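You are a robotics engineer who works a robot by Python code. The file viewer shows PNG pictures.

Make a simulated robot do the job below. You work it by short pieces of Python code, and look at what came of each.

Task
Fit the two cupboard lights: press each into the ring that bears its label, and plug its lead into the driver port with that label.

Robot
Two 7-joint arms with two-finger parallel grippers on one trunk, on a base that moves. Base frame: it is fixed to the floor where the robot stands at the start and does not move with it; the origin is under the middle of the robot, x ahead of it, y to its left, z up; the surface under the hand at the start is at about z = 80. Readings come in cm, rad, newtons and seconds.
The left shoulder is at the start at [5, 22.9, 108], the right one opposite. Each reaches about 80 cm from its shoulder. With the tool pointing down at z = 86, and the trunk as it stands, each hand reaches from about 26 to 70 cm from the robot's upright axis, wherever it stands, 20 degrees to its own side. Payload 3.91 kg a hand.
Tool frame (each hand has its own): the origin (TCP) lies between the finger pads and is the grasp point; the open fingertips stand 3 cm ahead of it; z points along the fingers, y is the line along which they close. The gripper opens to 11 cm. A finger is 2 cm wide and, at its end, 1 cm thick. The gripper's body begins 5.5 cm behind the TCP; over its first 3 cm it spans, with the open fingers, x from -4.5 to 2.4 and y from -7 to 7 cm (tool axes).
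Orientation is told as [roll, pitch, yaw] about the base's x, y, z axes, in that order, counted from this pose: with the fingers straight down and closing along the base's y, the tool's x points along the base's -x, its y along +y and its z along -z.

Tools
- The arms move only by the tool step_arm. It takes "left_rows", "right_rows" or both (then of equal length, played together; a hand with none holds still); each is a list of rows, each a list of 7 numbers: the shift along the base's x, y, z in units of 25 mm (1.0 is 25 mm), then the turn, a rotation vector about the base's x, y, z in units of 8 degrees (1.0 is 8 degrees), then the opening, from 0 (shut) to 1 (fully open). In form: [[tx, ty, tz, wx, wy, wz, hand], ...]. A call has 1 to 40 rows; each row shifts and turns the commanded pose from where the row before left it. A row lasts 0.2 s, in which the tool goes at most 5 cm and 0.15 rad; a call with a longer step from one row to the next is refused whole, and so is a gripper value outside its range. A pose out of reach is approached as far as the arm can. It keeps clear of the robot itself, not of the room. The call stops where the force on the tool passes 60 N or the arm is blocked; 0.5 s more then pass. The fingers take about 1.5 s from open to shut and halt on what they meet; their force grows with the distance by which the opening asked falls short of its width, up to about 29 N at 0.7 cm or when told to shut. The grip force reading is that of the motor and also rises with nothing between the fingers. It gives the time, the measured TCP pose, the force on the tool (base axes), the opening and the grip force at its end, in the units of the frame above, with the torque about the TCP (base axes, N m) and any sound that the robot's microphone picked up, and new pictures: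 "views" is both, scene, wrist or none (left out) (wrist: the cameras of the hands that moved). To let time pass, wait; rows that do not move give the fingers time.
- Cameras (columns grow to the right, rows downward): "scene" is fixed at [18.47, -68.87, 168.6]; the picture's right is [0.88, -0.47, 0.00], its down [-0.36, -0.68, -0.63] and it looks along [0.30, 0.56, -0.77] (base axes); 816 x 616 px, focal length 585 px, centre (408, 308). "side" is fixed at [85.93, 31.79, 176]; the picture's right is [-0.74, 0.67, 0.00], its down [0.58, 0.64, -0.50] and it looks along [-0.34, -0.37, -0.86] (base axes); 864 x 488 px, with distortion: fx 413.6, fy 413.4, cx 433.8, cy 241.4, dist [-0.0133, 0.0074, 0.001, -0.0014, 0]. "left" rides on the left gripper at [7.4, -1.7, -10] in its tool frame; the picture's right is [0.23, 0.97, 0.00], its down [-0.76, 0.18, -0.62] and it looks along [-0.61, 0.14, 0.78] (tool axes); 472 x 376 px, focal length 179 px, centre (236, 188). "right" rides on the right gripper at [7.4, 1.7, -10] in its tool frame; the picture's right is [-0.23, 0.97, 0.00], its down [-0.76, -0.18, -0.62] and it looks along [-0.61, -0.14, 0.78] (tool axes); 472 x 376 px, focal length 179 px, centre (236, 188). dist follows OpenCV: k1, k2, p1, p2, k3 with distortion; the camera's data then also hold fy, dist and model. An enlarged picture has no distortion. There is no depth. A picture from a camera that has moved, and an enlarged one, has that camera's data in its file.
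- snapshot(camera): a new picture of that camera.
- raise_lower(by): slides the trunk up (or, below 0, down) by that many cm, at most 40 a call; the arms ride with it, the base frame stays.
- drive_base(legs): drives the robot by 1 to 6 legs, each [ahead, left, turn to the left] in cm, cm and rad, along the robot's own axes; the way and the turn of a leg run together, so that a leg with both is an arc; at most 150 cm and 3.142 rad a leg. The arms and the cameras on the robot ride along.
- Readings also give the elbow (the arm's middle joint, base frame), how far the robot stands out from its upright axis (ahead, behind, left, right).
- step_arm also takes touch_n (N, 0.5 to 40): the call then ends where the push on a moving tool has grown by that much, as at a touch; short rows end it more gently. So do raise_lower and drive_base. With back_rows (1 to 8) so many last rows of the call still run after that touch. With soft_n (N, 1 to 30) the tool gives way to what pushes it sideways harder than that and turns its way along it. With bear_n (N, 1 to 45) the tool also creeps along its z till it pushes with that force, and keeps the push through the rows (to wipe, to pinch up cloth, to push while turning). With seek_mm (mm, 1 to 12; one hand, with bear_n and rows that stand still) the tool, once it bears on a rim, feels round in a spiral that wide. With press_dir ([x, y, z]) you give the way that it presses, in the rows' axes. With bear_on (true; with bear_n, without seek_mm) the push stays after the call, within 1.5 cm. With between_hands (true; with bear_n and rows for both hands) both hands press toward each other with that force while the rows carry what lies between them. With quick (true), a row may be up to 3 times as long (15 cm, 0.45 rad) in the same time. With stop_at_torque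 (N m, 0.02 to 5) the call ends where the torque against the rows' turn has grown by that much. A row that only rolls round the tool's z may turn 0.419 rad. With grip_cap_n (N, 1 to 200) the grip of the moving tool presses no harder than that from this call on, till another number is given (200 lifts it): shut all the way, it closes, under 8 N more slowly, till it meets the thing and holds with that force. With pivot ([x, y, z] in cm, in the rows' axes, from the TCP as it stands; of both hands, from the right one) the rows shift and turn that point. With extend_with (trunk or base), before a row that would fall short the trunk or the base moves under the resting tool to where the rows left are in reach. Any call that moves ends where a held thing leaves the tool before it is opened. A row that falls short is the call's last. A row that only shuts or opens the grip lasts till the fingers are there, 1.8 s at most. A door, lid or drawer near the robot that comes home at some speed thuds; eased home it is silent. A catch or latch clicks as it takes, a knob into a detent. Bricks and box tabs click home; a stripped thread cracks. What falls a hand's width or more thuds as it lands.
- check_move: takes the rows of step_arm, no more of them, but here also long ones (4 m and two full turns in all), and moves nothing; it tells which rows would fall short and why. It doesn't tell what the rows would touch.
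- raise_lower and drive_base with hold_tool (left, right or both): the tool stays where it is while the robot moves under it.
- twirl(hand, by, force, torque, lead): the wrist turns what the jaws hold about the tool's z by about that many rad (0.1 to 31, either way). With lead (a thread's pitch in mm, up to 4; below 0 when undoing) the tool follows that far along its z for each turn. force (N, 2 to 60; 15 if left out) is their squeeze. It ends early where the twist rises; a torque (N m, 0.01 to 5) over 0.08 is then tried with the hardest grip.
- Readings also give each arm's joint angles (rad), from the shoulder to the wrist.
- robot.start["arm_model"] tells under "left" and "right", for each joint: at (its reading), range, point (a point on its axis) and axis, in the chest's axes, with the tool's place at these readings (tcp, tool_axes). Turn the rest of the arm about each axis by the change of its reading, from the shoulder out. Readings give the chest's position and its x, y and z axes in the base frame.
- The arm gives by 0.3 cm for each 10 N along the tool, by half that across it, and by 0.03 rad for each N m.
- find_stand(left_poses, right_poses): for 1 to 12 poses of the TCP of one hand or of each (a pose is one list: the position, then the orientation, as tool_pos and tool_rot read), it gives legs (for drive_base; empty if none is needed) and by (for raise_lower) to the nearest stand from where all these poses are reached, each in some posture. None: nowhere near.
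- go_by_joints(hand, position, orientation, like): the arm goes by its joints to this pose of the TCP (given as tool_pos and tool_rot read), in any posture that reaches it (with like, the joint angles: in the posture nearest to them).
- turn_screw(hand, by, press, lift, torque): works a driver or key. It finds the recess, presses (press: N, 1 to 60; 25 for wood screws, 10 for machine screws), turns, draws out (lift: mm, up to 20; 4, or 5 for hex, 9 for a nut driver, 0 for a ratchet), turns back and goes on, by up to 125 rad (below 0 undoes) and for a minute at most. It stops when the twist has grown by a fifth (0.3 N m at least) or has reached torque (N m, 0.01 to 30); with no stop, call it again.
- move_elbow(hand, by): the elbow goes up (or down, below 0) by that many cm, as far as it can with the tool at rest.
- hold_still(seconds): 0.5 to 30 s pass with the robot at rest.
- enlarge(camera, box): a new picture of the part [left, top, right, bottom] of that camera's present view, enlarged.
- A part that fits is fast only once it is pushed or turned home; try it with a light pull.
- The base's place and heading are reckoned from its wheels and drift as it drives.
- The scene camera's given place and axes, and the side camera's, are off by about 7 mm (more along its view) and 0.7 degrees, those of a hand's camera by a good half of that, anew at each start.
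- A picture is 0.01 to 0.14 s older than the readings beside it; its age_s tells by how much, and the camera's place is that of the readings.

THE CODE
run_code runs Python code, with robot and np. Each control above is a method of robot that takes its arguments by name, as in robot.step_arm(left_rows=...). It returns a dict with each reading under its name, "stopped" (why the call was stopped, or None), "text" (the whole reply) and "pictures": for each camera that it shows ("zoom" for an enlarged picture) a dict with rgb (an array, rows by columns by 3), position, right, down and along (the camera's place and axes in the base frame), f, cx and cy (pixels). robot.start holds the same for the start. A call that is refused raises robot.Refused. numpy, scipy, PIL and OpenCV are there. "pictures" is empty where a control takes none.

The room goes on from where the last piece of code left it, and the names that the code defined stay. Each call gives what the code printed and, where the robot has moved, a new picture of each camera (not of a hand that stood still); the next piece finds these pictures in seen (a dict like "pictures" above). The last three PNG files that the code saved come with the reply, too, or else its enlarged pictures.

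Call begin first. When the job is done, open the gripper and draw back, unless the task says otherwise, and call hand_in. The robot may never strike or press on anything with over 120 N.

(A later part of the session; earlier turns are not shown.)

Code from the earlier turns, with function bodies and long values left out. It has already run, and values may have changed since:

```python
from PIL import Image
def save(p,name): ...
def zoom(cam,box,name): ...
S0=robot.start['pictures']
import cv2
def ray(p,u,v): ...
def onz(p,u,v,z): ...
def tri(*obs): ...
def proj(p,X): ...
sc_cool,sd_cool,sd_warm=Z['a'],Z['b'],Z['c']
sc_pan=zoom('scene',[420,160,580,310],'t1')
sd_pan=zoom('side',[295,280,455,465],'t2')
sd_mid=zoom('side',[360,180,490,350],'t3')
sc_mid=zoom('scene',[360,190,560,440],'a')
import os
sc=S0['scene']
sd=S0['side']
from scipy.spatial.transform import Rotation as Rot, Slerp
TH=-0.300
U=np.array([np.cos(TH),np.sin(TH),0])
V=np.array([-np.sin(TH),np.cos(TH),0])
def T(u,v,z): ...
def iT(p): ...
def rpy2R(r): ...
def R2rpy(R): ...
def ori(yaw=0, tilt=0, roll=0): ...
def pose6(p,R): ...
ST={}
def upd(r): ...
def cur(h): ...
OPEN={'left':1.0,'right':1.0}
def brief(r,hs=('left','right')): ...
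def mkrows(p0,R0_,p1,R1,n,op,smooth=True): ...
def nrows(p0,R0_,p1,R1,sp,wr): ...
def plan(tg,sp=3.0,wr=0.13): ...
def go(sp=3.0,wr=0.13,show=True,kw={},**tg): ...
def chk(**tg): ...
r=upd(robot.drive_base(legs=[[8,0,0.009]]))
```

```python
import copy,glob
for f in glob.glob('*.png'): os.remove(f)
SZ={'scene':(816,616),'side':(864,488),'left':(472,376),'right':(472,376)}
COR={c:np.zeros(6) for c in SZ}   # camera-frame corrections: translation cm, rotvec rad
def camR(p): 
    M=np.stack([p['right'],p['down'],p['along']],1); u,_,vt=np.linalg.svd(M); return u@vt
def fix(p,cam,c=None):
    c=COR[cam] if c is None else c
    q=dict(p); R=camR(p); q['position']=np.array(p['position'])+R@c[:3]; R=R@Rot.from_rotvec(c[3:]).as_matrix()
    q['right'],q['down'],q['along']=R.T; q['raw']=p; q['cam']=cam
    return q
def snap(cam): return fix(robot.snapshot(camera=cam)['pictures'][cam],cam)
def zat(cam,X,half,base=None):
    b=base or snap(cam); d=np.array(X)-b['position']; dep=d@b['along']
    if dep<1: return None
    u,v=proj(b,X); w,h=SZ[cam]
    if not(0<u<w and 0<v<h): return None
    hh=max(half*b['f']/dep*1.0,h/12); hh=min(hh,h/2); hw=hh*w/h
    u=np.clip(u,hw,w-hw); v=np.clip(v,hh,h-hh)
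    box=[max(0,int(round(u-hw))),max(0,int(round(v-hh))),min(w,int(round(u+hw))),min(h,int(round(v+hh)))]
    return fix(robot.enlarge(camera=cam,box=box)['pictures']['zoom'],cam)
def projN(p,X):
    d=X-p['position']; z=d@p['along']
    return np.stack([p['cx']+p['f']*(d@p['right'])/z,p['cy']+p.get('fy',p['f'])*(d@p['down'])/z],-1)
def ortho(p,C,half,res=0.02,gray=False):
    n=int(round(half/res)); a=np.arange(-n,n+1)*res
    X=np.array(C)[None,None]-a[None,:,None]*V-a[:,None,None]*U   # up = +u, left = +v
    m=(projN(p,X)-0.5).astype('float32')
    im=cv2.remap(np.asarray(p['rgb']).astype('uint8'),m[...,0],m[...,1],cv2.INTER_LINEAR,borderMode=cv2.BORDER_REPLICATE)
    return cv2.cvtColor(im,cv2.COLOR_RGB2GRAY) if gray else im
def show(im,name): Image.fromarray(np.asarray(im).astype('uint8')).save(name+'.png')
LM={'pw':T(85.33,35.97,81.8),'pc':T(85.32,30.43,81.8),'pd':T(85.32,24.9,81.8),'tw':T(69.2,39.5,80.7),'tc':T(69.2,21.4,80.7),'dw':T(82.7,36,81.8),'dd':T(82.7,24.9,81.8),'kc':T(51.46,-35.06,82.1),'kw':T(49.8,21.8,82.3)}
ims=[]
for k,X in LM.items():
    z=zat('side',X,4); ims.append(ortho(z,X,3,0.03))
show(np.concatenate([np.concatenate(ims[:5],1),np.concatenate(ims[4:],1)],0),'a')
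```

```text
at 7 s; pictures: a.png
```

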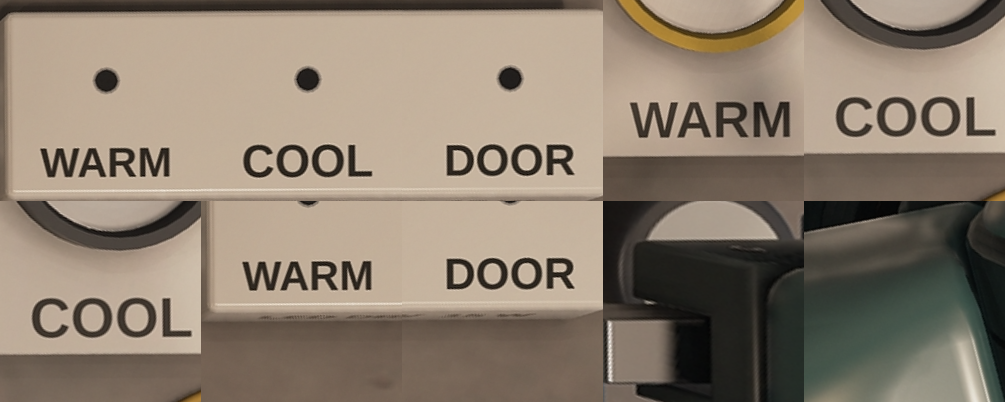

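```python
RES=0.02
TPL={}; 
def back(C,px,py,n,res=RES): return np.array(C)-(px-n)*res*V-(py-n)*res*U
def disc_center(p,C,half,dark):
    g=ortho(p,C,half,RES,True); n=g.shape[0]//2
    g=cv2.GaussianBlur(g,(0,0),1)
    th,b=cv2.threshold(g,0,255,cv2.THRESH_OTSU+(cv2.THRESH_BINARY_INV if dark else 0))
    cs,_=cv2.findContours(b,cv2.RETR_EXTERNAL,cv2.CHAIN_APPROX_NONE)
    c=max(cs,key=cv2.contourArea); e=cv2.fitEllipse(c)
    return back(C,e[0][0],e[0][1],n),np.array(e[1])*RES
def mkt(p,C,hu,hv):
    g=ortho(p,C,3,RES,True); n=g.shape[0]//2; a=int(hu/RES); b=int(hv/RES)
    return g[n-a:n+a+1,n-b:n+b+1].copy()
for k in ['pw','pc','pd']:
    z=zat('side',LM[k],4); C,d=disc_center(z,LM[k],1.4,True); print(k,iT(C),d); TPL[k]=mkt(z,C,1.0,1.0); LM[k]=C
for k,off in dict(tw=(-0.55,-0.2),tc=(-0.5,-0.35),dw=(0.75,-0.15),dd=(0.8,-0.25)).items():
    C=LM[k]+T(off[0],off[1],0); z=zat('side',C,4); TPL[k]=mkt(z,C,0.8,2.6 if k[0]=='t' else 2.2); LM[k]=C
C=onz(sd_cool,427,92,82.1); C,d=disc_center(sd_cool,C,2.9,False); print(iT(C),d); TPL['kc']=mkt(sd_cool,C,1.5,1.9); LM['kc']=C
C=onz(sd_warm,532,329,82.1); print(iT(C)); TPL['kw']=mkt(sd_warm,C,1.2,1.8); LM['kw']=C
OBS=[]
def match(z,k,search=2.2):
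    t=TPL[k]; half=max(t.shape)/2*RES+search
    g=ortho(z,LM[k],half,RES,True); n=g.shape[0]//2
    s=cv2.matchTemplate(cv2.GaussianBlur(g,(0,0),1.5),cv2.GaussianBlur(t,(0,0),1.5),cv2.TM_CCOEFF_NORMED)
    yy,xx=np.mgrid[:s.shape[0],:s.shape[1]]; cy,cx=(np.array(s.shape)-1)/2
    s[np.hypot(yy-cy,xx-cx)*RES>search]=-1
    _,mx,_,(x,y)=cv2.minMaxLoc(s)
    return back(LM[k],x+t.shape[1]//2,y+t.shape[0]//2,n),mx
VIEW=[0]
def observe(cam,keys=None,search=2.2,store=True,thr=0.8):
    b=snap(cam); VIEW[0]+=1; out=[]
    for k in keys or TPL:
        z=zat(cam,LM[k],5,b)
        if z is None: continue
        X,s=match(z,k,search)
        if s>thr:
            uv=projN(z,X); xy=np.array([(uv[0]-z['cx'])/z['f'],(uv[1]-z['cy'])/z['f']])
            o=dict(cam=cam,k=k,xy=xy,pos=np.array(z['raw']['position']),R=camR(z['raw']),view=VIEW[0],s=s)
            if store: OBS.append(o)
            out.append('%s(%.2f)%s'%(k,s,iT(X-LM[k])[:2]))
    print(cam,' '.join(out))
for c in SZ: observe(c)
show(np.concatenate([cv2.copyMakeBorder(t,0,160-t.shape[0],0,4,0) for t in TPL.values()],1),'a')
```

```text
pw [85.92 35.79 81.8 ] [0.68 0.69]
pc [85.95 30.24 81.8 ] [0.69 0.7 ]
pd [85.98 24.67 81.8 ] [0.68 0.7 ]
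[ 52.32 -35.33  82.1 ] [4.39 4.41]
[49.63 21.67 82.1 ]
scene pw(1.00)[-1.24  0.18] pc(1.00)[-1.3   0.24] pd(1.00)[-1.36  0.32] dw(0.96)[-1.2   0.16] dd(0.96)[-1.32  0.32] kc(0.89)[-1.68  0.56]
side pw(1.00)[0. 0.] pc(1.00)[-0.   -0.02] pd(1.00)[0. 0.] tw(1.00)[0. 0.] tc(1.00)[0. 0.] dw(1.00)[0. 0.] dd(1.00)[0. 0.]
left pw(1.00)[0.04 0.14] pc(1.00)[0. 0.] pd(1.00)[-0.04 -0.12] tw(0.93)[-0.36  0.38] tc(0.95)[-0.52 -0.04] dw(0.95)[-0.02  0.14] dd(0.96)[-0.12 -0.08]
right pw(1.00)[0.42 1.04] tw(0.97)[0.2  1.14] tc(0.98)[0.08 0.92] dw(0.98)[0.38 1.02] kc(0.85)[-0.64  0.58]
at 7 s; pictures: a.png
```

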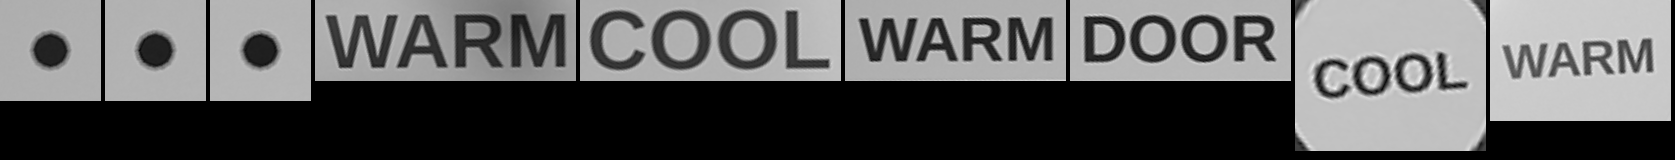

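```python
PL=[(T(70,38,102),ori(0,0)),(T(76,33,97),ori(-25,-5)),(T(72,30,100),ori(40,0)),(T(72,45,98),ori(-60,10)),(T(56,32,104),ori(0,0)),(T(50,28,100),ori(-20,0))]
chk(left=PL)
for p,R in PL:
    r=go(left=(p,R))
    if r['stopped']: break
    robot.hold_still(seconds=0.5)
    observe('left')
```

```text
left hand would fall short: row 16, 17 (row 16: joint 7 at its end (1 is at the shoulder); short by 2.8 cm and 0.314 rad; another posture of the arm reaches the last pose; with extend_with the robot looks for a place from which the rows are in reach)
t=9.1 stopped=None
 left uvz=[ 70.29  37.99 102.04] zdir=[ 0.  0. -1.] F=[-0.4   0.29 -0.3 ] M=[ 0.05  0.01 -0.02] open=10.98 gf=0.0 q=[ 1.58  0.68 -1.48  1.68 -1.55  1.66 -2.14]
 chest=[ 22.05  21.34 117.92]
 left joints allow a turn about the tool's z of: [0.873, -5.061]
left pw(1.00)[0.16 0.16] pc(1.00)[ 0.12 -0.04] tc(0.90)[-0.58 -0.16] dw(0.89)[0.06 0.16]
t=11.2 stopped=None
 left uvz=[75.8  33.04 96.88] zdir=[-0.09  0.04 -1.  ] F=[ 0.21 -0.67  0.6 ] M=[-0.02 -0.01 -0.02] open=10.98 gf=0.0 q=[ 1.51  0.39 -1.54  1.25 -1.58  1.65 -2.71]
 chest=[ 22.06  21.34 117.92]
 left joints allow a turn about the tool's z of: [0.175, -5.585]
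left pw(0.88)[0.36 0.34] pc(0.99)[0.3  0.06] pd(0.99)[ 0.26 -0.18] tc(0.85)[-0.6  -0.16] dw(0.80)[0.24 0.34] dd(0.87)[ 0.14 -0.16]
t=14.7 stopped=None
 left uvz=[ 72.14  30.01 100.12] zdir=[ 0.    0.01 -1.  ] F=[ 0.11  0.66 -0.7 ] M=[-0.02 -0.05 -0.02] open=10.98 gf=0.0 q=[ 1.55  0.43 -1.51  1.51 -1.59  1.63 -1.36]
 chest=[ 21.92  21.26 118.03]
 left joints allow a turn about the tool's z of: [1.571, -4.363]
left pw(0.99)[-0.06  0.44] pc(0.85)[-0.12  0.26] tc(0.84)[-0.88  0.  ] dw(0.88)[-0.16  0.44]
t=19.1 stopped=None
 left uvz=[71.72 42.43 98.57] zdir=[ 0.1  -0.12 -0.99] F=[-0.02  0.41 -0.7 ] M=[ 0.01 -0.04  0.  ] open=10.98 gf=0.1 q=[ 1.55  0.85 -1.57  1.72 -1.58  1.41 -3.01]
 chest=[ 21.91  21.25 118.01]
 left hand out of reach, approached as far as the arm can: row 17 (row 17: joint 7 at its end (1 is at the shoulder); short by 0.8 cm and 0.087 rad) | left joints allow a turn about the tool's z of: [0.0, -5.934]
left pw(0.99)[ 0.6 -0.2] pc(1.00)[ 0.54 -0.44] pd(1.00)[ 0.48 -0.66] tc(0.87)[-0.34 -0.62] dw(0.84)[ 0.48 -0.18] dd(0.89)[ 0.36 -0.64]
t=22.2 stopped=None
 left uvz=[ 56.09  31.92 104.01] zdir=[-0.01 -0.   -1.  ] F=[0.04 0.54 0.5 ] M=[0.02 0.01 0.02] open=10.98 gf=0.2 q=[ 1.72  0.67 -1.53  2.17 -1.4   1.61 -1.63]
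 chest=[ 22.    21.27 117.69]
 left joints allow a turn about the tool's z of: [1.396, -4.712]
left kw(0.96)[-0.78  0.26]
t=24.0 stopped=None
 left uvz=[ 49.78  27.63 100.09] zdir=[ 0.01  0.01 -1.  ] F=[ 0.27 -0.54 -0.2 ] M=[ 0.03 -0.02 -0.04] open=10.98 gf=0.2 q=[ 1.65  0.49 -1.59  2.31 -1.52  1.54 -1.67]
 chest=[ 21.99  21.37 118.15]
 left joints allow a turn about the tool's z of: [1.222, -4.712]
left tc(0.92)[0.34 0.22] kw(0.98)[-0.7   0.26]
at 25 s; pictures: scene, left, side, 158_zoom.png, 159_zoom.png, 160_zoom.png
```

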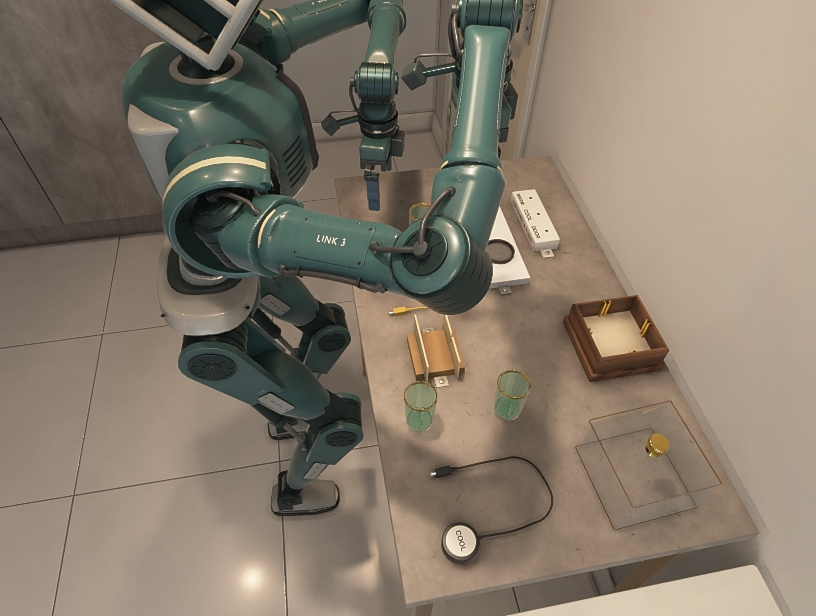

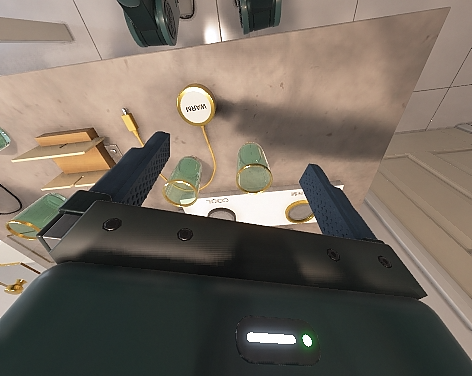

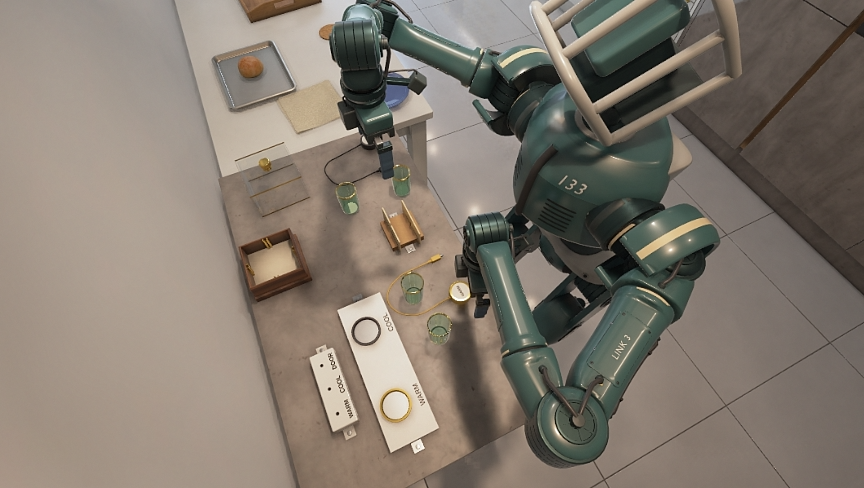

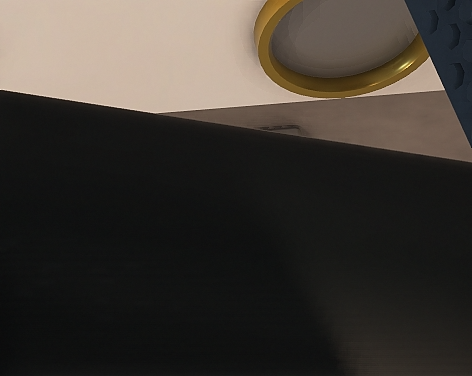

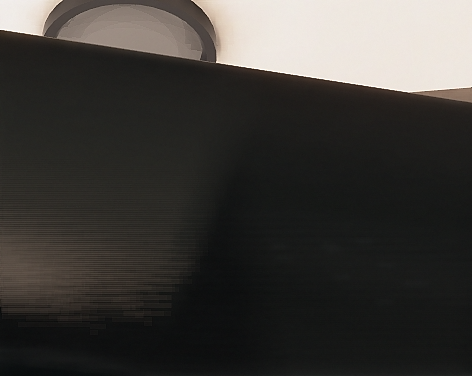

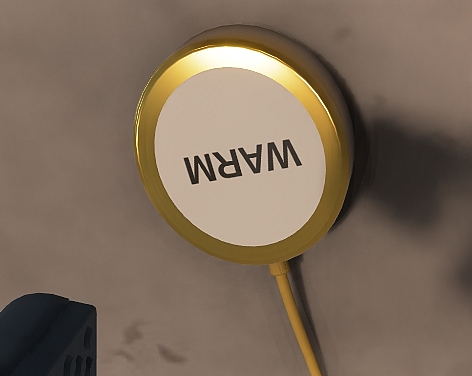

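```python
r=go(left=(T(52,50,104),ori(0,0)))
observe('left')
PR=[(T(52,12,104),ori(10,0)),(T(66,20,103),ori(20,0)),(T(74,24,99),ori(40,10)),(T(78,30,98),ori(30,35)),(T(72,12,100),ori(70,15)),(T(55,-15,104),ori(-10,0))]
chk(right=PR)
```

```text
t=27.4 stopped=None
 left uvz=[ 52.3   50.27 103.97] zdir=[ 0.01 -0.   -1.  ] F=[0.38 0.12 1.3 ] M=[-0.02  0.03  0.03] open=10.98 gf=0.0 q=[ 1.7   1.4  -1.5   2.38 -1.41  1.69 -2.14]
 chest=[ 21.98  21.28 117.99]
 left joints allow a turn about the tool's z of: [0.873, -5.061]
left tc(0.92)[ 0.14 -0.56] kw(0.98)[-0.74  0.04]
right hand would fall short: row 19, 20, 21 (row 19: joint 7 at its end (1 is at the shoulder); short by 1.1 cm and 0.035 rad; another posture of the arm reaches the last pose; with extend_with the robot looks for a place from which the rows are in reach)
at 27 s; pictures: scene, left, side, 169_zoom.png, 170_zoom.png, 171_zoom.png
```

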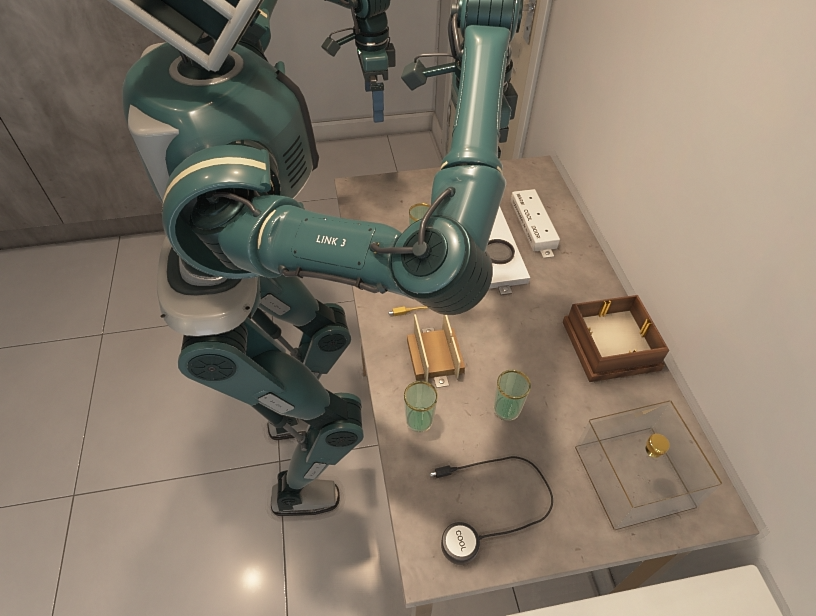

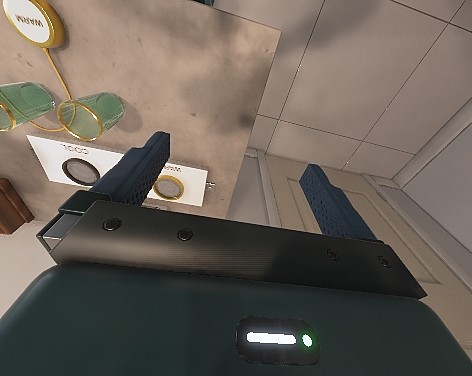

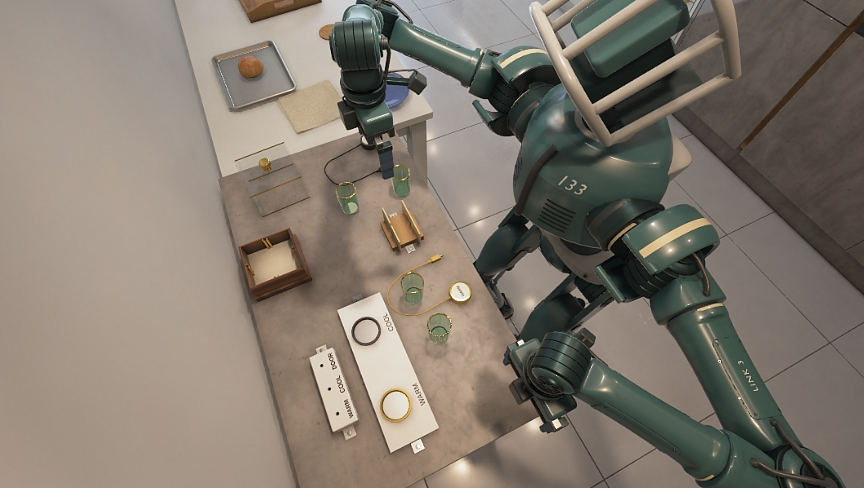

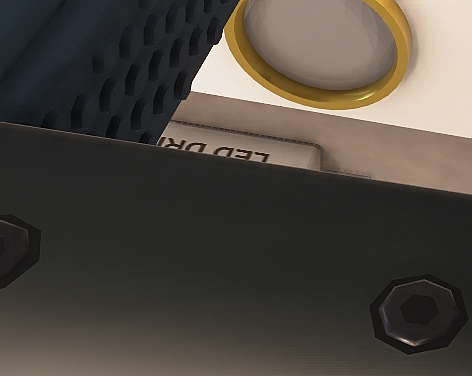

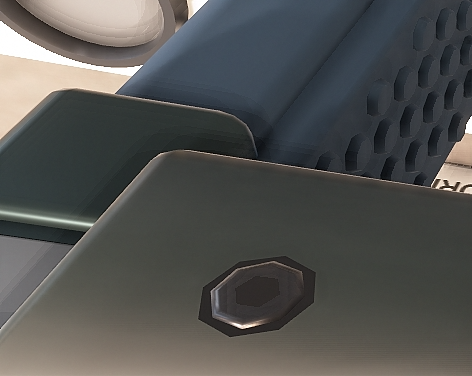

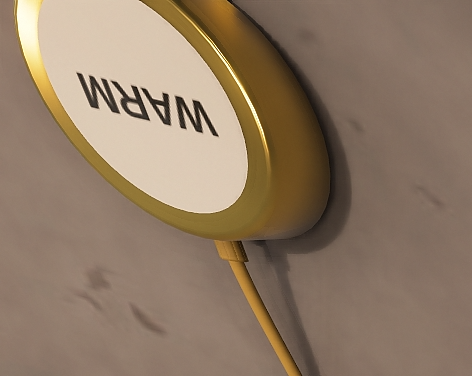

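```python
for p,R in PR:
    r=go(right=(p,R))
    if r['stopped']: break
    robot.hold_still(seconds=0.5)
    observe('right'); observe('scene'); observe('side')
show(np.zeros((4,4,3)),'a')
```

```text
t=29.9 stopped=None
 right uvz=[ 52.13  11.78 103.88] zdir=[ 0.  0. -1.] F=[ 0.54  0.27 -0.2 ] M=[-0.02 -0.01  0.01] open=11.01 gf=0.1 q=[ 1.8   0.63 -1.61  2.29 -1.37  1.52 -1.66]
 chest=[ 21.99  21.27 118.03]
 right joints allow a turn about the tool's z of: [5.411, -1.396]
right tc(0.94)[0.4  0.98] kw(0.98)[-0.3   0.44]
scene pw(1.00)[-1.24  0.18] pc(1.00)[-1.3   0.24] pd(1.00)[-1.36  0.32] dw(0.96)[-1.2   0.16] dd(0.96)[-1.32  0.32] kc(0.94)[-1.68  0.56]
side pw(1.00)[0. 0.] pc(1.00)[-0.   -0.02] pd(1.00)[0. 0.] tw(0.95)[0. 0.] tc(1.00)[0. 0.] dw(1.00)[0. 0.] dd(1.00)[0. 0.] kc(0.99)[0. 0.] kw(1.00)[0. 0.]
t=32.8 stopped=None
 right uvz=[ 65.97  20.02 103.09] zdir=[-0. -0. -1.] F=[-0.27  0.54 -0.6 ] M=[0.02 0.02 0.01] open=11.01 gf=0.1 q=[ 1.71  0.29 -1.62  1.63 -1.44  1.56 -2.16]
 chest=[ 21.98  21.28 118.03]
 right joints allow a turn about the tool's z of: [5.585, -0.698]
right pw(1.00)[0.72 1.02] pc(1.00)[0.68 0.88] pd(1.00)[0.66 0.76] tw(0.87)[0.3  1.16] tc(0.94)[0.2  0.76] dw(0.95)[0.66 1.  ] dd(0.94)[0.58 0.76]
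scene pw(1.00)[-1.24  0.18] pc(0.99)[-1.3   0.24] pd(1.00)[-1.36  0.32] dw(0.96)[-1.2   0.16] dd(0.93)[-1.32  0.34] kc(0.95)[-1.68  0.56] kw(0.97)[-1.12 -0.34]
side pw(1.00)[0. 0.] pc(1.00)[-0.   -0.02] pd(1.00)[0. 0.] tw(0.95)[0. 0.] tc(0.98)[0. 0.] dw(1.00)[0. 0.] dd(0.98)[0. 0.] kw(1.00)[0. 0.]
t=35.2 stopped=None
 right uvz=[73.95 24.12 98.95] zdir=[ 0.13  0.11 -0.98] F=[-0.54  0.04  0.4 ] M=[-0.   -0.03  0.02] open=11.01 gf=0.0 q=[ 1.61  0.17 -1.64  1.34 -1.6   1.36 -2.66]
 chest=[ 21.98  21.28 118.03]
 right joints allow a turn about the tool's z of: [5.585, -0.349]
right pw(1.00)[0.24 0.94] pc(1.00)[0.2 0.8] pd(1.00)[0.18 0.68] tw(0.87)[-0.2  1.1] tc(0.95)[-0.3   0.66] dw(0.94)[0.16 0.94] dd(0.96)[0.1  0.68]
scene pc(1.00)[-1.3   0.24] pd(1.00)[-1.36  0.32] tc(0.94)[-1.1   0.58] dw(0.96)[-1.2   0.16] dd(0.96)[-1.32  0.32] kc(0.95)[-1.68  0.56] kw(0.97)[-1.12 -0.34]
side pw(1.00)[0. 0.] pc(1.00)[-0.   -0.02] pd(1.00)[0. 0.] tw(0.95)[0. 0.] dw(0.99)[0. 0.] dd(1.00)[0. 0.] kw(1.00)[0. 0.]
t=37.4 stopped=None
 right uvz=[77.91 30.12 97.96] zdir=[ 0.49  0.28 -0.82] F=[-0.32  0.01  0.3 ] M=[-0.01 -0.04 -0.03] open=11.01 gf=0.0 q=[ 1.56  0.12 -1.7   1.39 -2.03  1.03 -2.23]
 chest=[ 21.98  21.28 118.04]
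 right joints allow a turn about the tool's z of: [5.76, -0.873]
right pw(0.99)[0.9  0.92] pc(0.99)[0.88 0.66] pd(0.98)[0.88 0.42] dw(0.83)[0.76 0.9 ] dd(0.84)[0.74 0.42]
scene pw(0.99)[-1.24  0.18] pc(1.00)[-1.3   0.24] pd(0.97)[-1.36  0.32] tc(0.95)[-1.1   0.58] dw(0.94)[-1.2   0.16] dd(0.93)[-1.32  0.34] kc(0.95)[-1.68  0.56] kw(0.97)[-1.12 -0.34]
side pw(1.00)[0. 0.] pc(1.00)[-0.   -0.02] pd(0.98)[0. 0.] tw(0.95)[0. 0.] dw(0.98)[0. 0.] dd(0.97)[0. 0.] kw(1.00)[0. 0.]
t=40.0 stopped=None
 right uvz=[73.79 17.1  99.6 ] zdir=[ 0.21  0.29 -0.93] F=[-0.16 -0.15 -0.1 ] M=[-0.02  0.    0.01] open=11.01 gf=0.1 q=[ 1.62  0.5  -1.68  1.63 -1.61  1.13 -3.  ]
 chest=[ 21.98  21.33 118.55]
 right hand out of reach, approached as far as the arm can: row 8 (row 8: joint 7 at its end (1 is at the shoulder); short by 2.2 cm and 0.087 rad) | right joints allow a turn about the tool's z of: [5.934, 0.0]
right pw(1.00)[0.36 1.64] pc(1.00)[0.36 1.44] pd(1.00)[0.34 1.26] tw(0.83)[-0.3   1.64] tc(0.92)[-0.36  1.1 ] dw(0.90)[0.26 1.6 ] dd(0.91)[0.22 1.24]
scene pc(1.00)[-1.3   0.24] pd(1.00)[-1.36  0.32] tw(0.92)[-0.92  0.38] dd(0.95)[-1.32  0.32] kc(0.95)[-1.68  0.56]
side pw(1.00)[0. 0.] pc(1.00)[-0.   -0.02] pd(1.00)[0. 0.] tw(0.95)[0. 0.] tc(1.00)[0. 0.] dw(1.00)[0. 0.] dd(0.99)[0. 0.] kc(0.99)[0. 0.] kw(1.00)[0. 0.]
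t=44.8 stopped=None
 right uvz=[ 55.1  -14.8  103.82] zdir=[-0.  0. -1.] F=[ 0.68  0.84 -0.1 ] M=[ 0.    0.02 -0.01] open=11.01 gf=0.0 q=[ 1.79  1.5  -1.65  2.2  -1.48  1.67 -2.27]
 chest=[ 22.01  21.23 118.8 ]
 right joints allow a turn about the tool's z of: [5.236, -0.698]
right 
scene pw(1.00)[-1.24  0.18] pc(1.00)[-1.3   0.24] pd(1.00)[-1.36  0.32] tw(0.92)[-0.92  0.38] dw(0.96)[-1.2   0.16] dd(0.96)[-1.32  0.32] kc(0.84)[-1.68  0.56] kw(0.97)[-1.12 -0.34]
side pw(1.00)[0. 0.] pc(1.00)[-0.   -0.02] pd(1.00)[0. 0.] tw(0.95)[0. 0.] tc(1.00)[0. 0.] dw(1.00)[0. 0.] dd(1.00)[0. 0.] kw(1.00)[0. 0.]
at 45 s; pictures: scene, right, side
```

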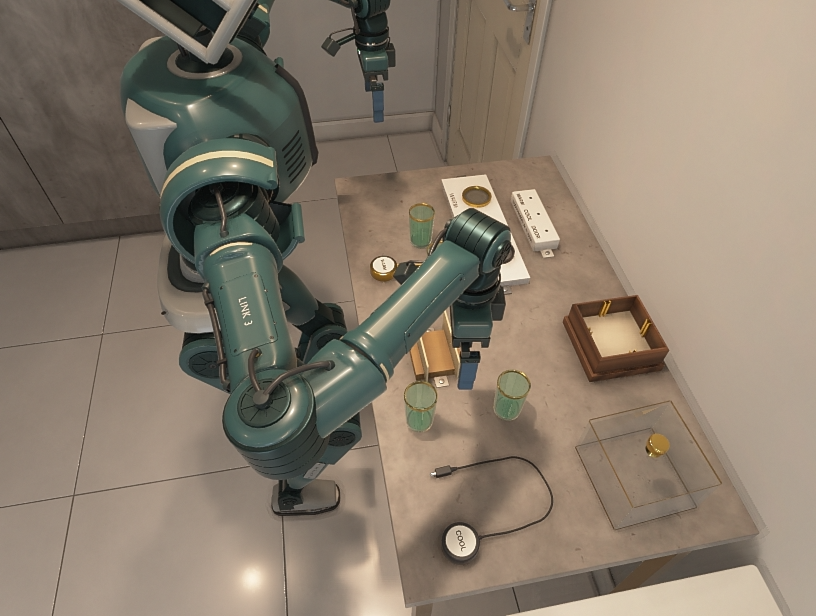

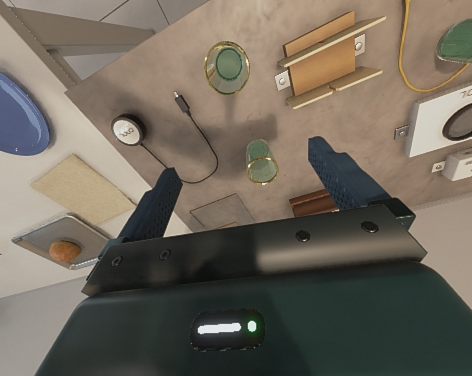

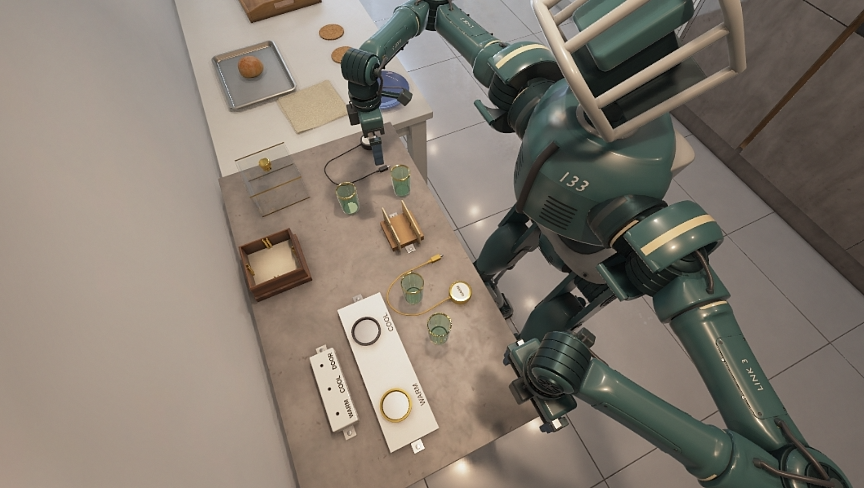

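```python
from scipy.optimize import least_squares
def BA(obs,verbose=True):
    seen_=set(); O=[]
    for o in obs:
        if o['cam'] in('scene','side'):
            if (o['cam'],o['k']) in seen_: continue
            seen_.add((o['cam'],o['k']))
        O.append(o)
    cams=list(SZ); keys=sorted({o['k'] for o in O}); views=sorted({o['view'] for o in O if o['cam'] in('left','right')})
    def unpack(x):
        c={k:x[6*i:6*i+6] for i,k in enumerate(cams)}; j=24
        L={k:x[j+3*i:j+3*i+3] for i,k in enumerate(keys)}; j+=3*len(keys)
        Vw={k:x[j+6*i:j+6*i+6] for i,k in enumerate(views)}
        return c,L,Vw
    def res(x,raw=False):
        c,L,Vw=unpack(x); out=[]; ee=[]
        for o in O:
            cc=c[o['cam']]+Vw.get(o['view'],0)
            pos=o['pos']+o['R']@cc[:3]; R=o['R']@Rot.from_rotvec(cc[3:]).as_matrix()
            d=R.T@(L[o['k']]-pos); e=(d[:2]/d[2]-o['xy'])*d[2]
            ee.append(e); out+=list(e/0.02)
        if raw: return np.array(ee)
        for k in cams:
            s=(np.array([1,1,1.2,.012,.012,.012]) if k in('scene','side') else np.array([.3,.3,.4,.006,.006,.006]))
            out+=list(c[k]/s)
        for v in views: out+=list(Vw[v]/np.array([.06,.06,.06,.001,.001,.001]))
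        for grp in (['pw','pc','pd','dw','dd'],['tw','tc'],['kw','kc']):
            g=[k for k in grp if k in L]
            out+=[(L[k][2]-L[g[0]][2])/0.02 for k in g[1:]]
        return np.array(out)
    x0=np.concatenate([np.concatenate([COR[k] for k in cams]),np.concatenate([LM[k] for k in keys]),np.zeros(6*len(views))])
    s=least_squares(res,x0,loss='soft_l1',f_scale=2.0,x_scale='jac')
    c,L,Vw=unpack(s.x); e=res(s.x,True)
    cov=np.linalg.inv(s.jac.T@s.jac); sd_=unpack(np.sqrt(np.diag(cov)))
    if verbose:
        print('rms',np.sqrt((e**2).mean()),'max',np.abs(e).max())
        for k in cams: print(k,c[k][:3],np.degrees(c[k][3:]),'sd',sd_[0][k][:3])
        for k in keys: print(k,iT(L[k]),sd_[1][k])
        print('view rms',np.array(list(Vw.values()))[:,:3].std(0),np.degrees(np.array(list(Vw.values()))[:,3:].std(0)))
    return c,L,Vw
c,L,Vw=BA(OBS)
```

```text
rms 0.0064969564759894075 max 0.03480705100273591
scene [-0.46 -0.48 -1.82] [-0.1   0.53 -0.23] sd [0.21 0.25 0.23]
side [-0.05 -0.54 -0.17] [-0.18  0.36  0.59] sd [0.35 0.16 0.16]
left [-0.28 -0.03  0.37] [-0.23 -0.1   0.12] sd [0.08 0.11 0.1 ]
right [-0.28 -0.15 -0.32] [-0.1  -0.32  0.2 ] sd [0.07 0.12 0.09]
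dd [83.04 24.66 82.83] [0.06 0.06 0.13]
dw [83.12 35.76 82.82] [0.06 0.06 0.13]
kc [ 51.18 -35.28  82.1 ] [0.14 0.13 0.14]
kw [49.14 21.75 82.1 ] [0.07 0.07 0.14]
pc [85.53 30.17 82.85] [0.06 0.06 0.13]
pd [85.5  24.66 82.85] [0.06 0.07 0.13]
pw [85.57 35.69 82.84] [0.06 0.06 0.13]
tc [68.29 21.25 81.67] [0.06 0.06 0.13]
tw [68.45 39.37 81.66] [0.06 0.06 0.13]
view rms [0.03 0.05 0.04] [0.02 0.02 0.02]
at 45 s; pictures: none, as the robot has not moved
```

```python
for k in c: COR[k]=c[k].copy()
for k in L: LM[k]=L[k].copy()
def refix(p,cam): return fix(p.get('raw',p),cam)
sc_cool,sc_pan,sc_mid=[refix(p,'scene') for p in(sc_cool,sc_pan,sc_mid)]
sd_cool,sd_warm,sd_pan,sd_mid=[refix(p,'side') for p in(sd_cool,sd_warm,sd_pan,sd_mid)]
def tt(*o):
    X,e=tri(*o); return iT(X),e
print('ring warm',tt((sc_pan,313,145),(sd_pan,485.5,328)))
print('ring cool',tt((sc_pan,402,371),(sd_pan,408,133)))
print('panel corners',tt((sc_pan,168,80),(sd_pan,599,388)),tt((sc_pan,351,60),(sd_pan,473,453)),tt((sc_pan,318,513),(sd_pan,444,32)),tt((sc_pan,531,484),(sd_pan,333,78)))
print('cool plug tip',tt((sc_cool,162,185),(sd_cool,528,224)))
print('cool plug rear',tt((sc_cool,273,158),(sd_cool,463,251)))
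print('cool exit',tt((sc_cool,375,440),(sd_cool,381,122)))
print('glass A',tt((sc_pan,87,213),(sd_pan,601,115)),'glass B',tt((sc_pan,163,371),(sd_mid,395,292)))
def grid(im,C,half,res,step=1,lab=5):
    im=im.copy(); n=im.shape[0]//2; c=iT(C)
    ov=im.copy()
    for a in range(int(np.ceil(c[0]-half)),int(c[0]+half)+1):
        if a%step: continue
        y=int(round(n-(a-c[0])/res)); cv2.line(ov,(0,y),(im.shape[1],y),(0,255,255),1)
        if a%lab==0: cv2.putText(im,str(a),(2,y-2),0,0.45,(255,0,0),1); cv2.putText(ov,str(a),(2,y-2),0,0.45,(255,0,0),1)
    for a in range(int(np.ceil(c[1]-half)),int(c[1]+half)+1):
        if a%step: continue
        x=int(round(n-(a-c[1])/res)); cv2.line(ov,(x,0),(x,im.shape[0]),(0,255,255),1)
        if a%lab==0: cv2.putText(im,str(a),(x+2,12),0,0.45,(255,0,0),1); cv2.putText(ov,str(a),(x+2,12),0,0.45,(255,0,0),1)
    return cv2.addWeighted(im,0.7,ov,0.3,0)
def omap(cam,C,half,res,step=1,lab=1):
    return grid(ortho(zat(cam,C,half*1.3),C,half,res),C,half,res,step,lab)
show(omap('side',T(57,18,80.1),15,0.035,2,2),'a')
C=T(73.5,39.4,82.5)
show(np.concatenate([omap('side',C,4.5,0.015),omap('scene',C,4.5,0.015)],1),'b')
z=zat('scene',LM['kw']+T(0,0,-1),3); show(z['rgb'],'c'); zw=z
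```

```text
ring warm (array([73.88, 39.31, 82.38]), [0.02, 0.02])
ring cool (array([73.73, 21.27, 82.34]), [0.02, 0.02])
panel corners (array([67.44, 47.28, 81.62]), [0.04, 0.04]) (array([78.38, 47.19, 81.61]), [0.02, 0.02]) (array([67.16, 13.28, 81.54]), [0.03, 0.03]) (array([78.1 , 13.15, 81.63]), [0.03, 0.03])
cool plug tip (array([ 49.13, -23.89,  80.45]), [0.04, 0.04])
cool plug rear (array([ 53.61, -23.61,  80.49]), [0.02, 0.02])
cool exit (array([ 54.55, -35.09,  81.14]), [0.0, 0.0])
glass A (array([58.56, 29.08, 88.67]), [0.03, 0.03]) glass B (array([59.86, 17.36, 88.72]), [0.03, 0.03])
at 45 s; pictures: a.png, b.png, c.png
```

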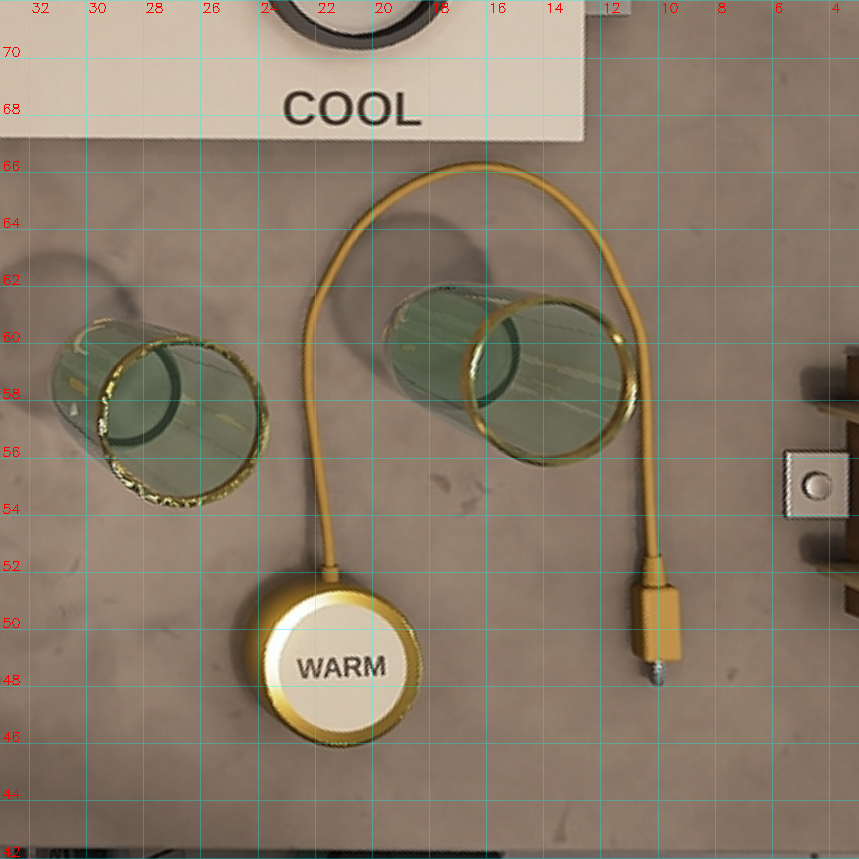

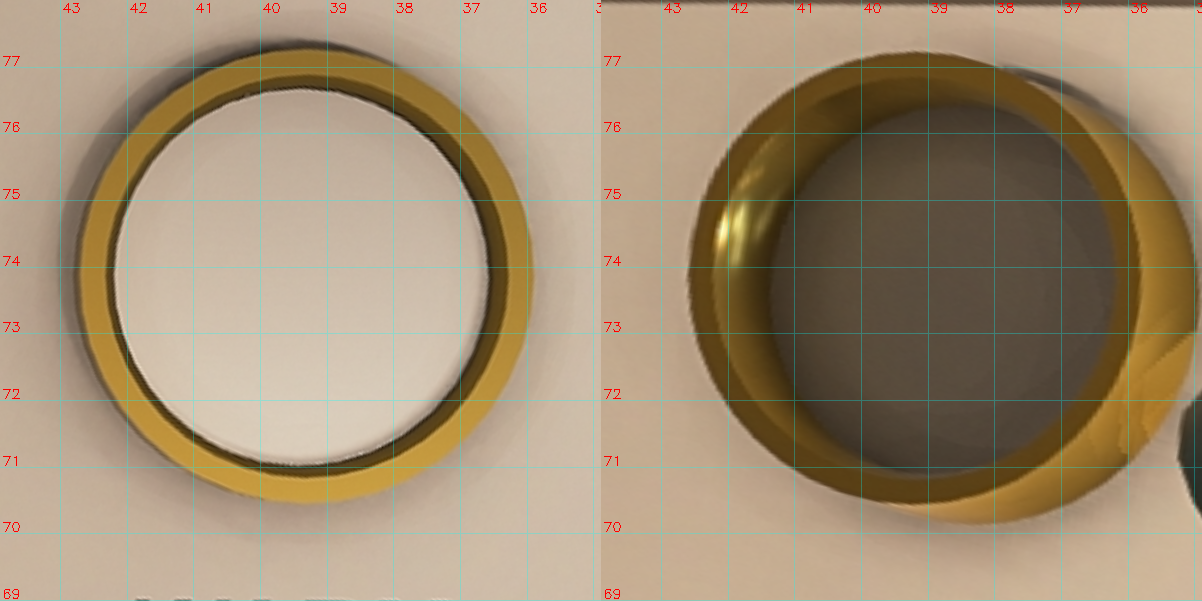

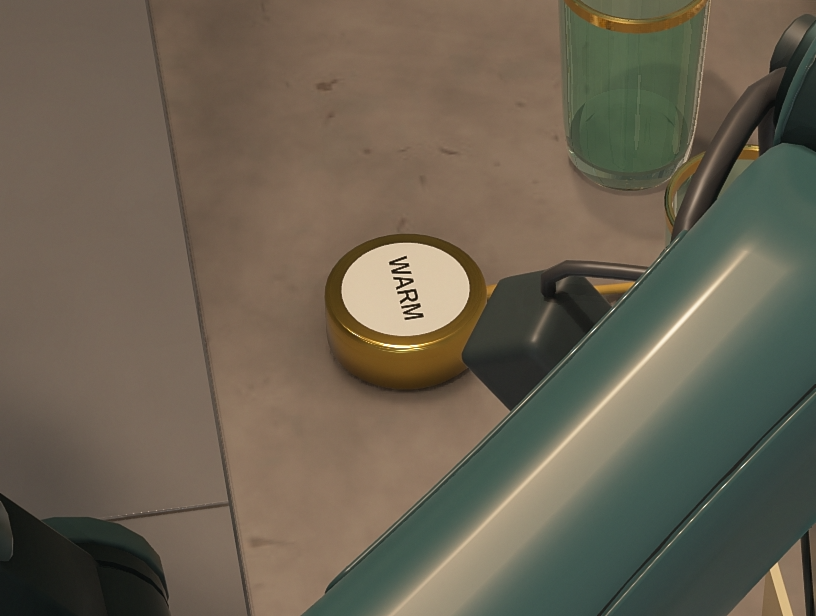

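```python
C,d=disc_center(zw,LM['kw'],2.7,False); print('warm label',iT(C),d); KW=iT(C)
r=upd(robot.raise_lower(by=8)); brief(r); print(r['trunk travel left (down, up)'])
def rotu(deg): return Rot.from_rotvec(U*np.radians(deg)).as_matrix()
PEEL=[(T(49.1,21.8,100),ori()),(T(49.1,21.8,84),ori()),(T(52,22,93),ori()),(T(58,21.5,97),ori()),(T(62,16,102),ori()),(T(60,10,107),ori()),(T(58,8.5,113),ori()),(T(58,8.5,126),rotu(-8)@ori()),(T(58,8.5,135),rotu(-20)@ori())]
print(iT(PEEL[-1][1][:,2]))
chk(left=PEEL)
chk(right=[(T(56,0,100),ori(30,40)),(T(63,8,95),ori(30,40)),(T(75,20,98),ori(30,40)),(T(84,35,87),ori(25,40))])
```

```text
warm label [49.15 21.75 82.1 ] [4.39 4.41]
t=46.8 stopped=None
 left uvz=[ 52.2   50.4  112.06] zdir=[ 0. -0. -1.] F=[0.13 0.25 0.4 ] M=[0.01 0.01 0.03] open=10.98 gf=0.1 q=[ 1.7   1.4  -1.52  2.39 -1.43  1.67 -2.14]
 right uvz=[ 55.12 -14.68 112.04] zdir=[-0. -0. -1.] F=[-0.3   0.64  0.3 ] M=[-0.   -0.03  0.03] open=11.01 gf=0.1 q=[ 1.88  1.5  -1.73  2.19 -1.46  1.68 -2.27]
 chest=[ 22.09  21.26 126.49]
[-48.5, 1.8]
[-0.   -0.34 -0.94]
every row is in reach
right hand would fall short: row 3, 4 (row 3: joint 4 at its end (1 is at the shoulder); short by 1.0 cm and 0.052 rad; the last pose is in reach with the trunk moved by -15.0 cm; with extend_with the robot looks for a place from which the rows are in reach)
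at 47 s; pictures: scene, right, left, side
```

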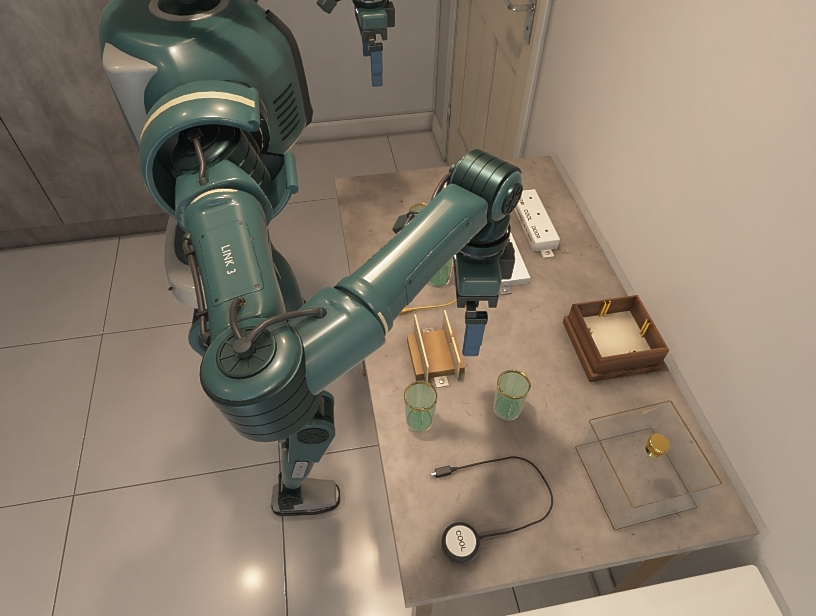

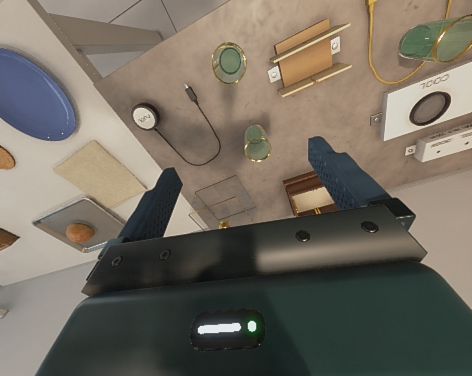

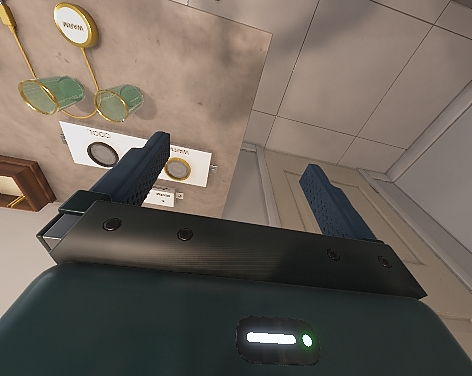

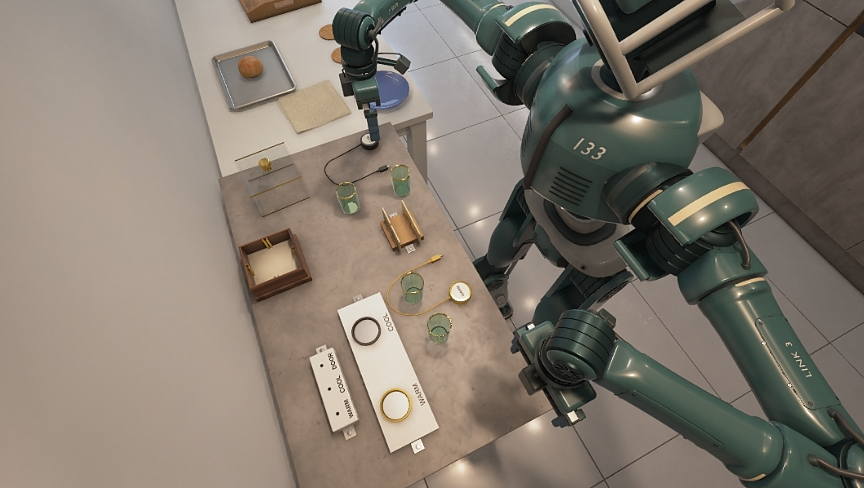

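```python
chk(right=[(T(74,-12,103),ori(35,40)),(T(62,4,100),ori(45,40)),(T(66,8,95),ori(45,40))])
r=go(right=(T(74,-12,103),ori(35,40)))
r=go(left=(T(49.15,21.75,100),ori()))
OPEN['left']=0.0
r=upd(robot.step_arm(left_rows=[[0,0,0,0,0,0,0]]))
r=go(left=(T(49.15,21.75,86.2),ori()),sp=2)
r=upd(robot.step_arm(left_rows=[[0,0,-0.03,0,0,0,0]]*24,touch_n=2.5)); brief(r,['left'])
r=go(left=(T(49.15,21.75,88),ori()),sp=2)
```

```text
right hand would fall short: row 4, 5 (row 4: joint 7 at its end (1 is at the shoulder); short by 4.1 cm and 0.209 rad; another posture of the arm reaches the last pose; with extend_with the robot looks for a place from which the rows are in reach)
t=49.4 stopped=None
 right uvz=[ 70.21 -12.69 104.66] zdir=[ 0.46  0.26 -0.85] F=[ 1.   -0.53  0.8 ] M=[-0.01 -0.    0.01] open=11.01 gf=0.1 q=[ 1.72  1.35 -1.95  1.91 -1.65  0.78 -3.  ]
 chest=[ 22.06  21.21 127.09]
 right hand out of reach, approached as far as the arm can: row 10 (row 10: joint 7 at its end (1 is at the shoulder); short by 1.7 cm and 0.087 rad) | right joints allow a turn about the tool's z of: [5.934, 0.0]
t=53.0 stopped=None
 left uvz=[ 49.23  21.54 100.04] zdir=[-0.01  0.   -1.  ] F=[ 0.15 -0.48  0.  ] M=[-0.02  0.   -0.01] open=10.98 gf=0.2 q=[ 1.31  0.28 -1.66  2.14 -1.86  1.57 -1.26]
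 chest=[ 22.11  21.34 127.42]
 left joints allow a turn about the tool's z of: [1.745, -4.363]
t=57.4 stopped=None
 left uvz=[49.15 21.97 86.09] zdir=[ 0.  0. -1.] F=[-0.2  -0.38 -0.2 ] M=[ 0.01 -0.01 -0.03] open=0.00 gf=22.8 q=[ 1.1   0.27 -1.9   1.91 -2.17  1.34 -1.35]
 chest=[ 22.11  21.35 127.42]
 left joints allow a turn about the tool's z of: [2.094, -5.061]
t=60.4 stopped=stopped in row 12 (left hand): the force on the tool changed by as much as was asked; the commanded pose now lies on the row's line, as far along as the tool got
 left uvz=[49.13 21.82 85.12] zdir=[ 0.  0. -1.] F=[0.57 0.18 0.4 ] M=[-0.01  0.01  0.02] open=0.00 gf=22.8 q=[ 1.09  0.26 -1.91  1.89 -2.18  1.32 -1.35]
 chest=[ 22.11  21.35 127.42]
 left joints allow a turn about the tool's z of: [2.094, -5.061] | stopped in row 12 (left hand): the force on the tool changed by as much as was asked; the commanded pose now lies on the row's line, as far along as the tool got
t=61.4 stopped=None
 left uvz=[48.99 21.79 88.09] zdir=[ 0. -0. -1.] F=[-0.16 -0.15 -0.4 ] M=[-0.01 -0.01  0.  ] open=0.00 gf=22.9 q=[ 1.14  0.27 -1.86  1.97 -2.12  1.39 -1.33]
 chest=[ 22.03  21.31 126.73]
 left joints allow a turn about the tool's z of: [1.92, -5.061]
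at 61 s; pictures: scene, right, left, side
```

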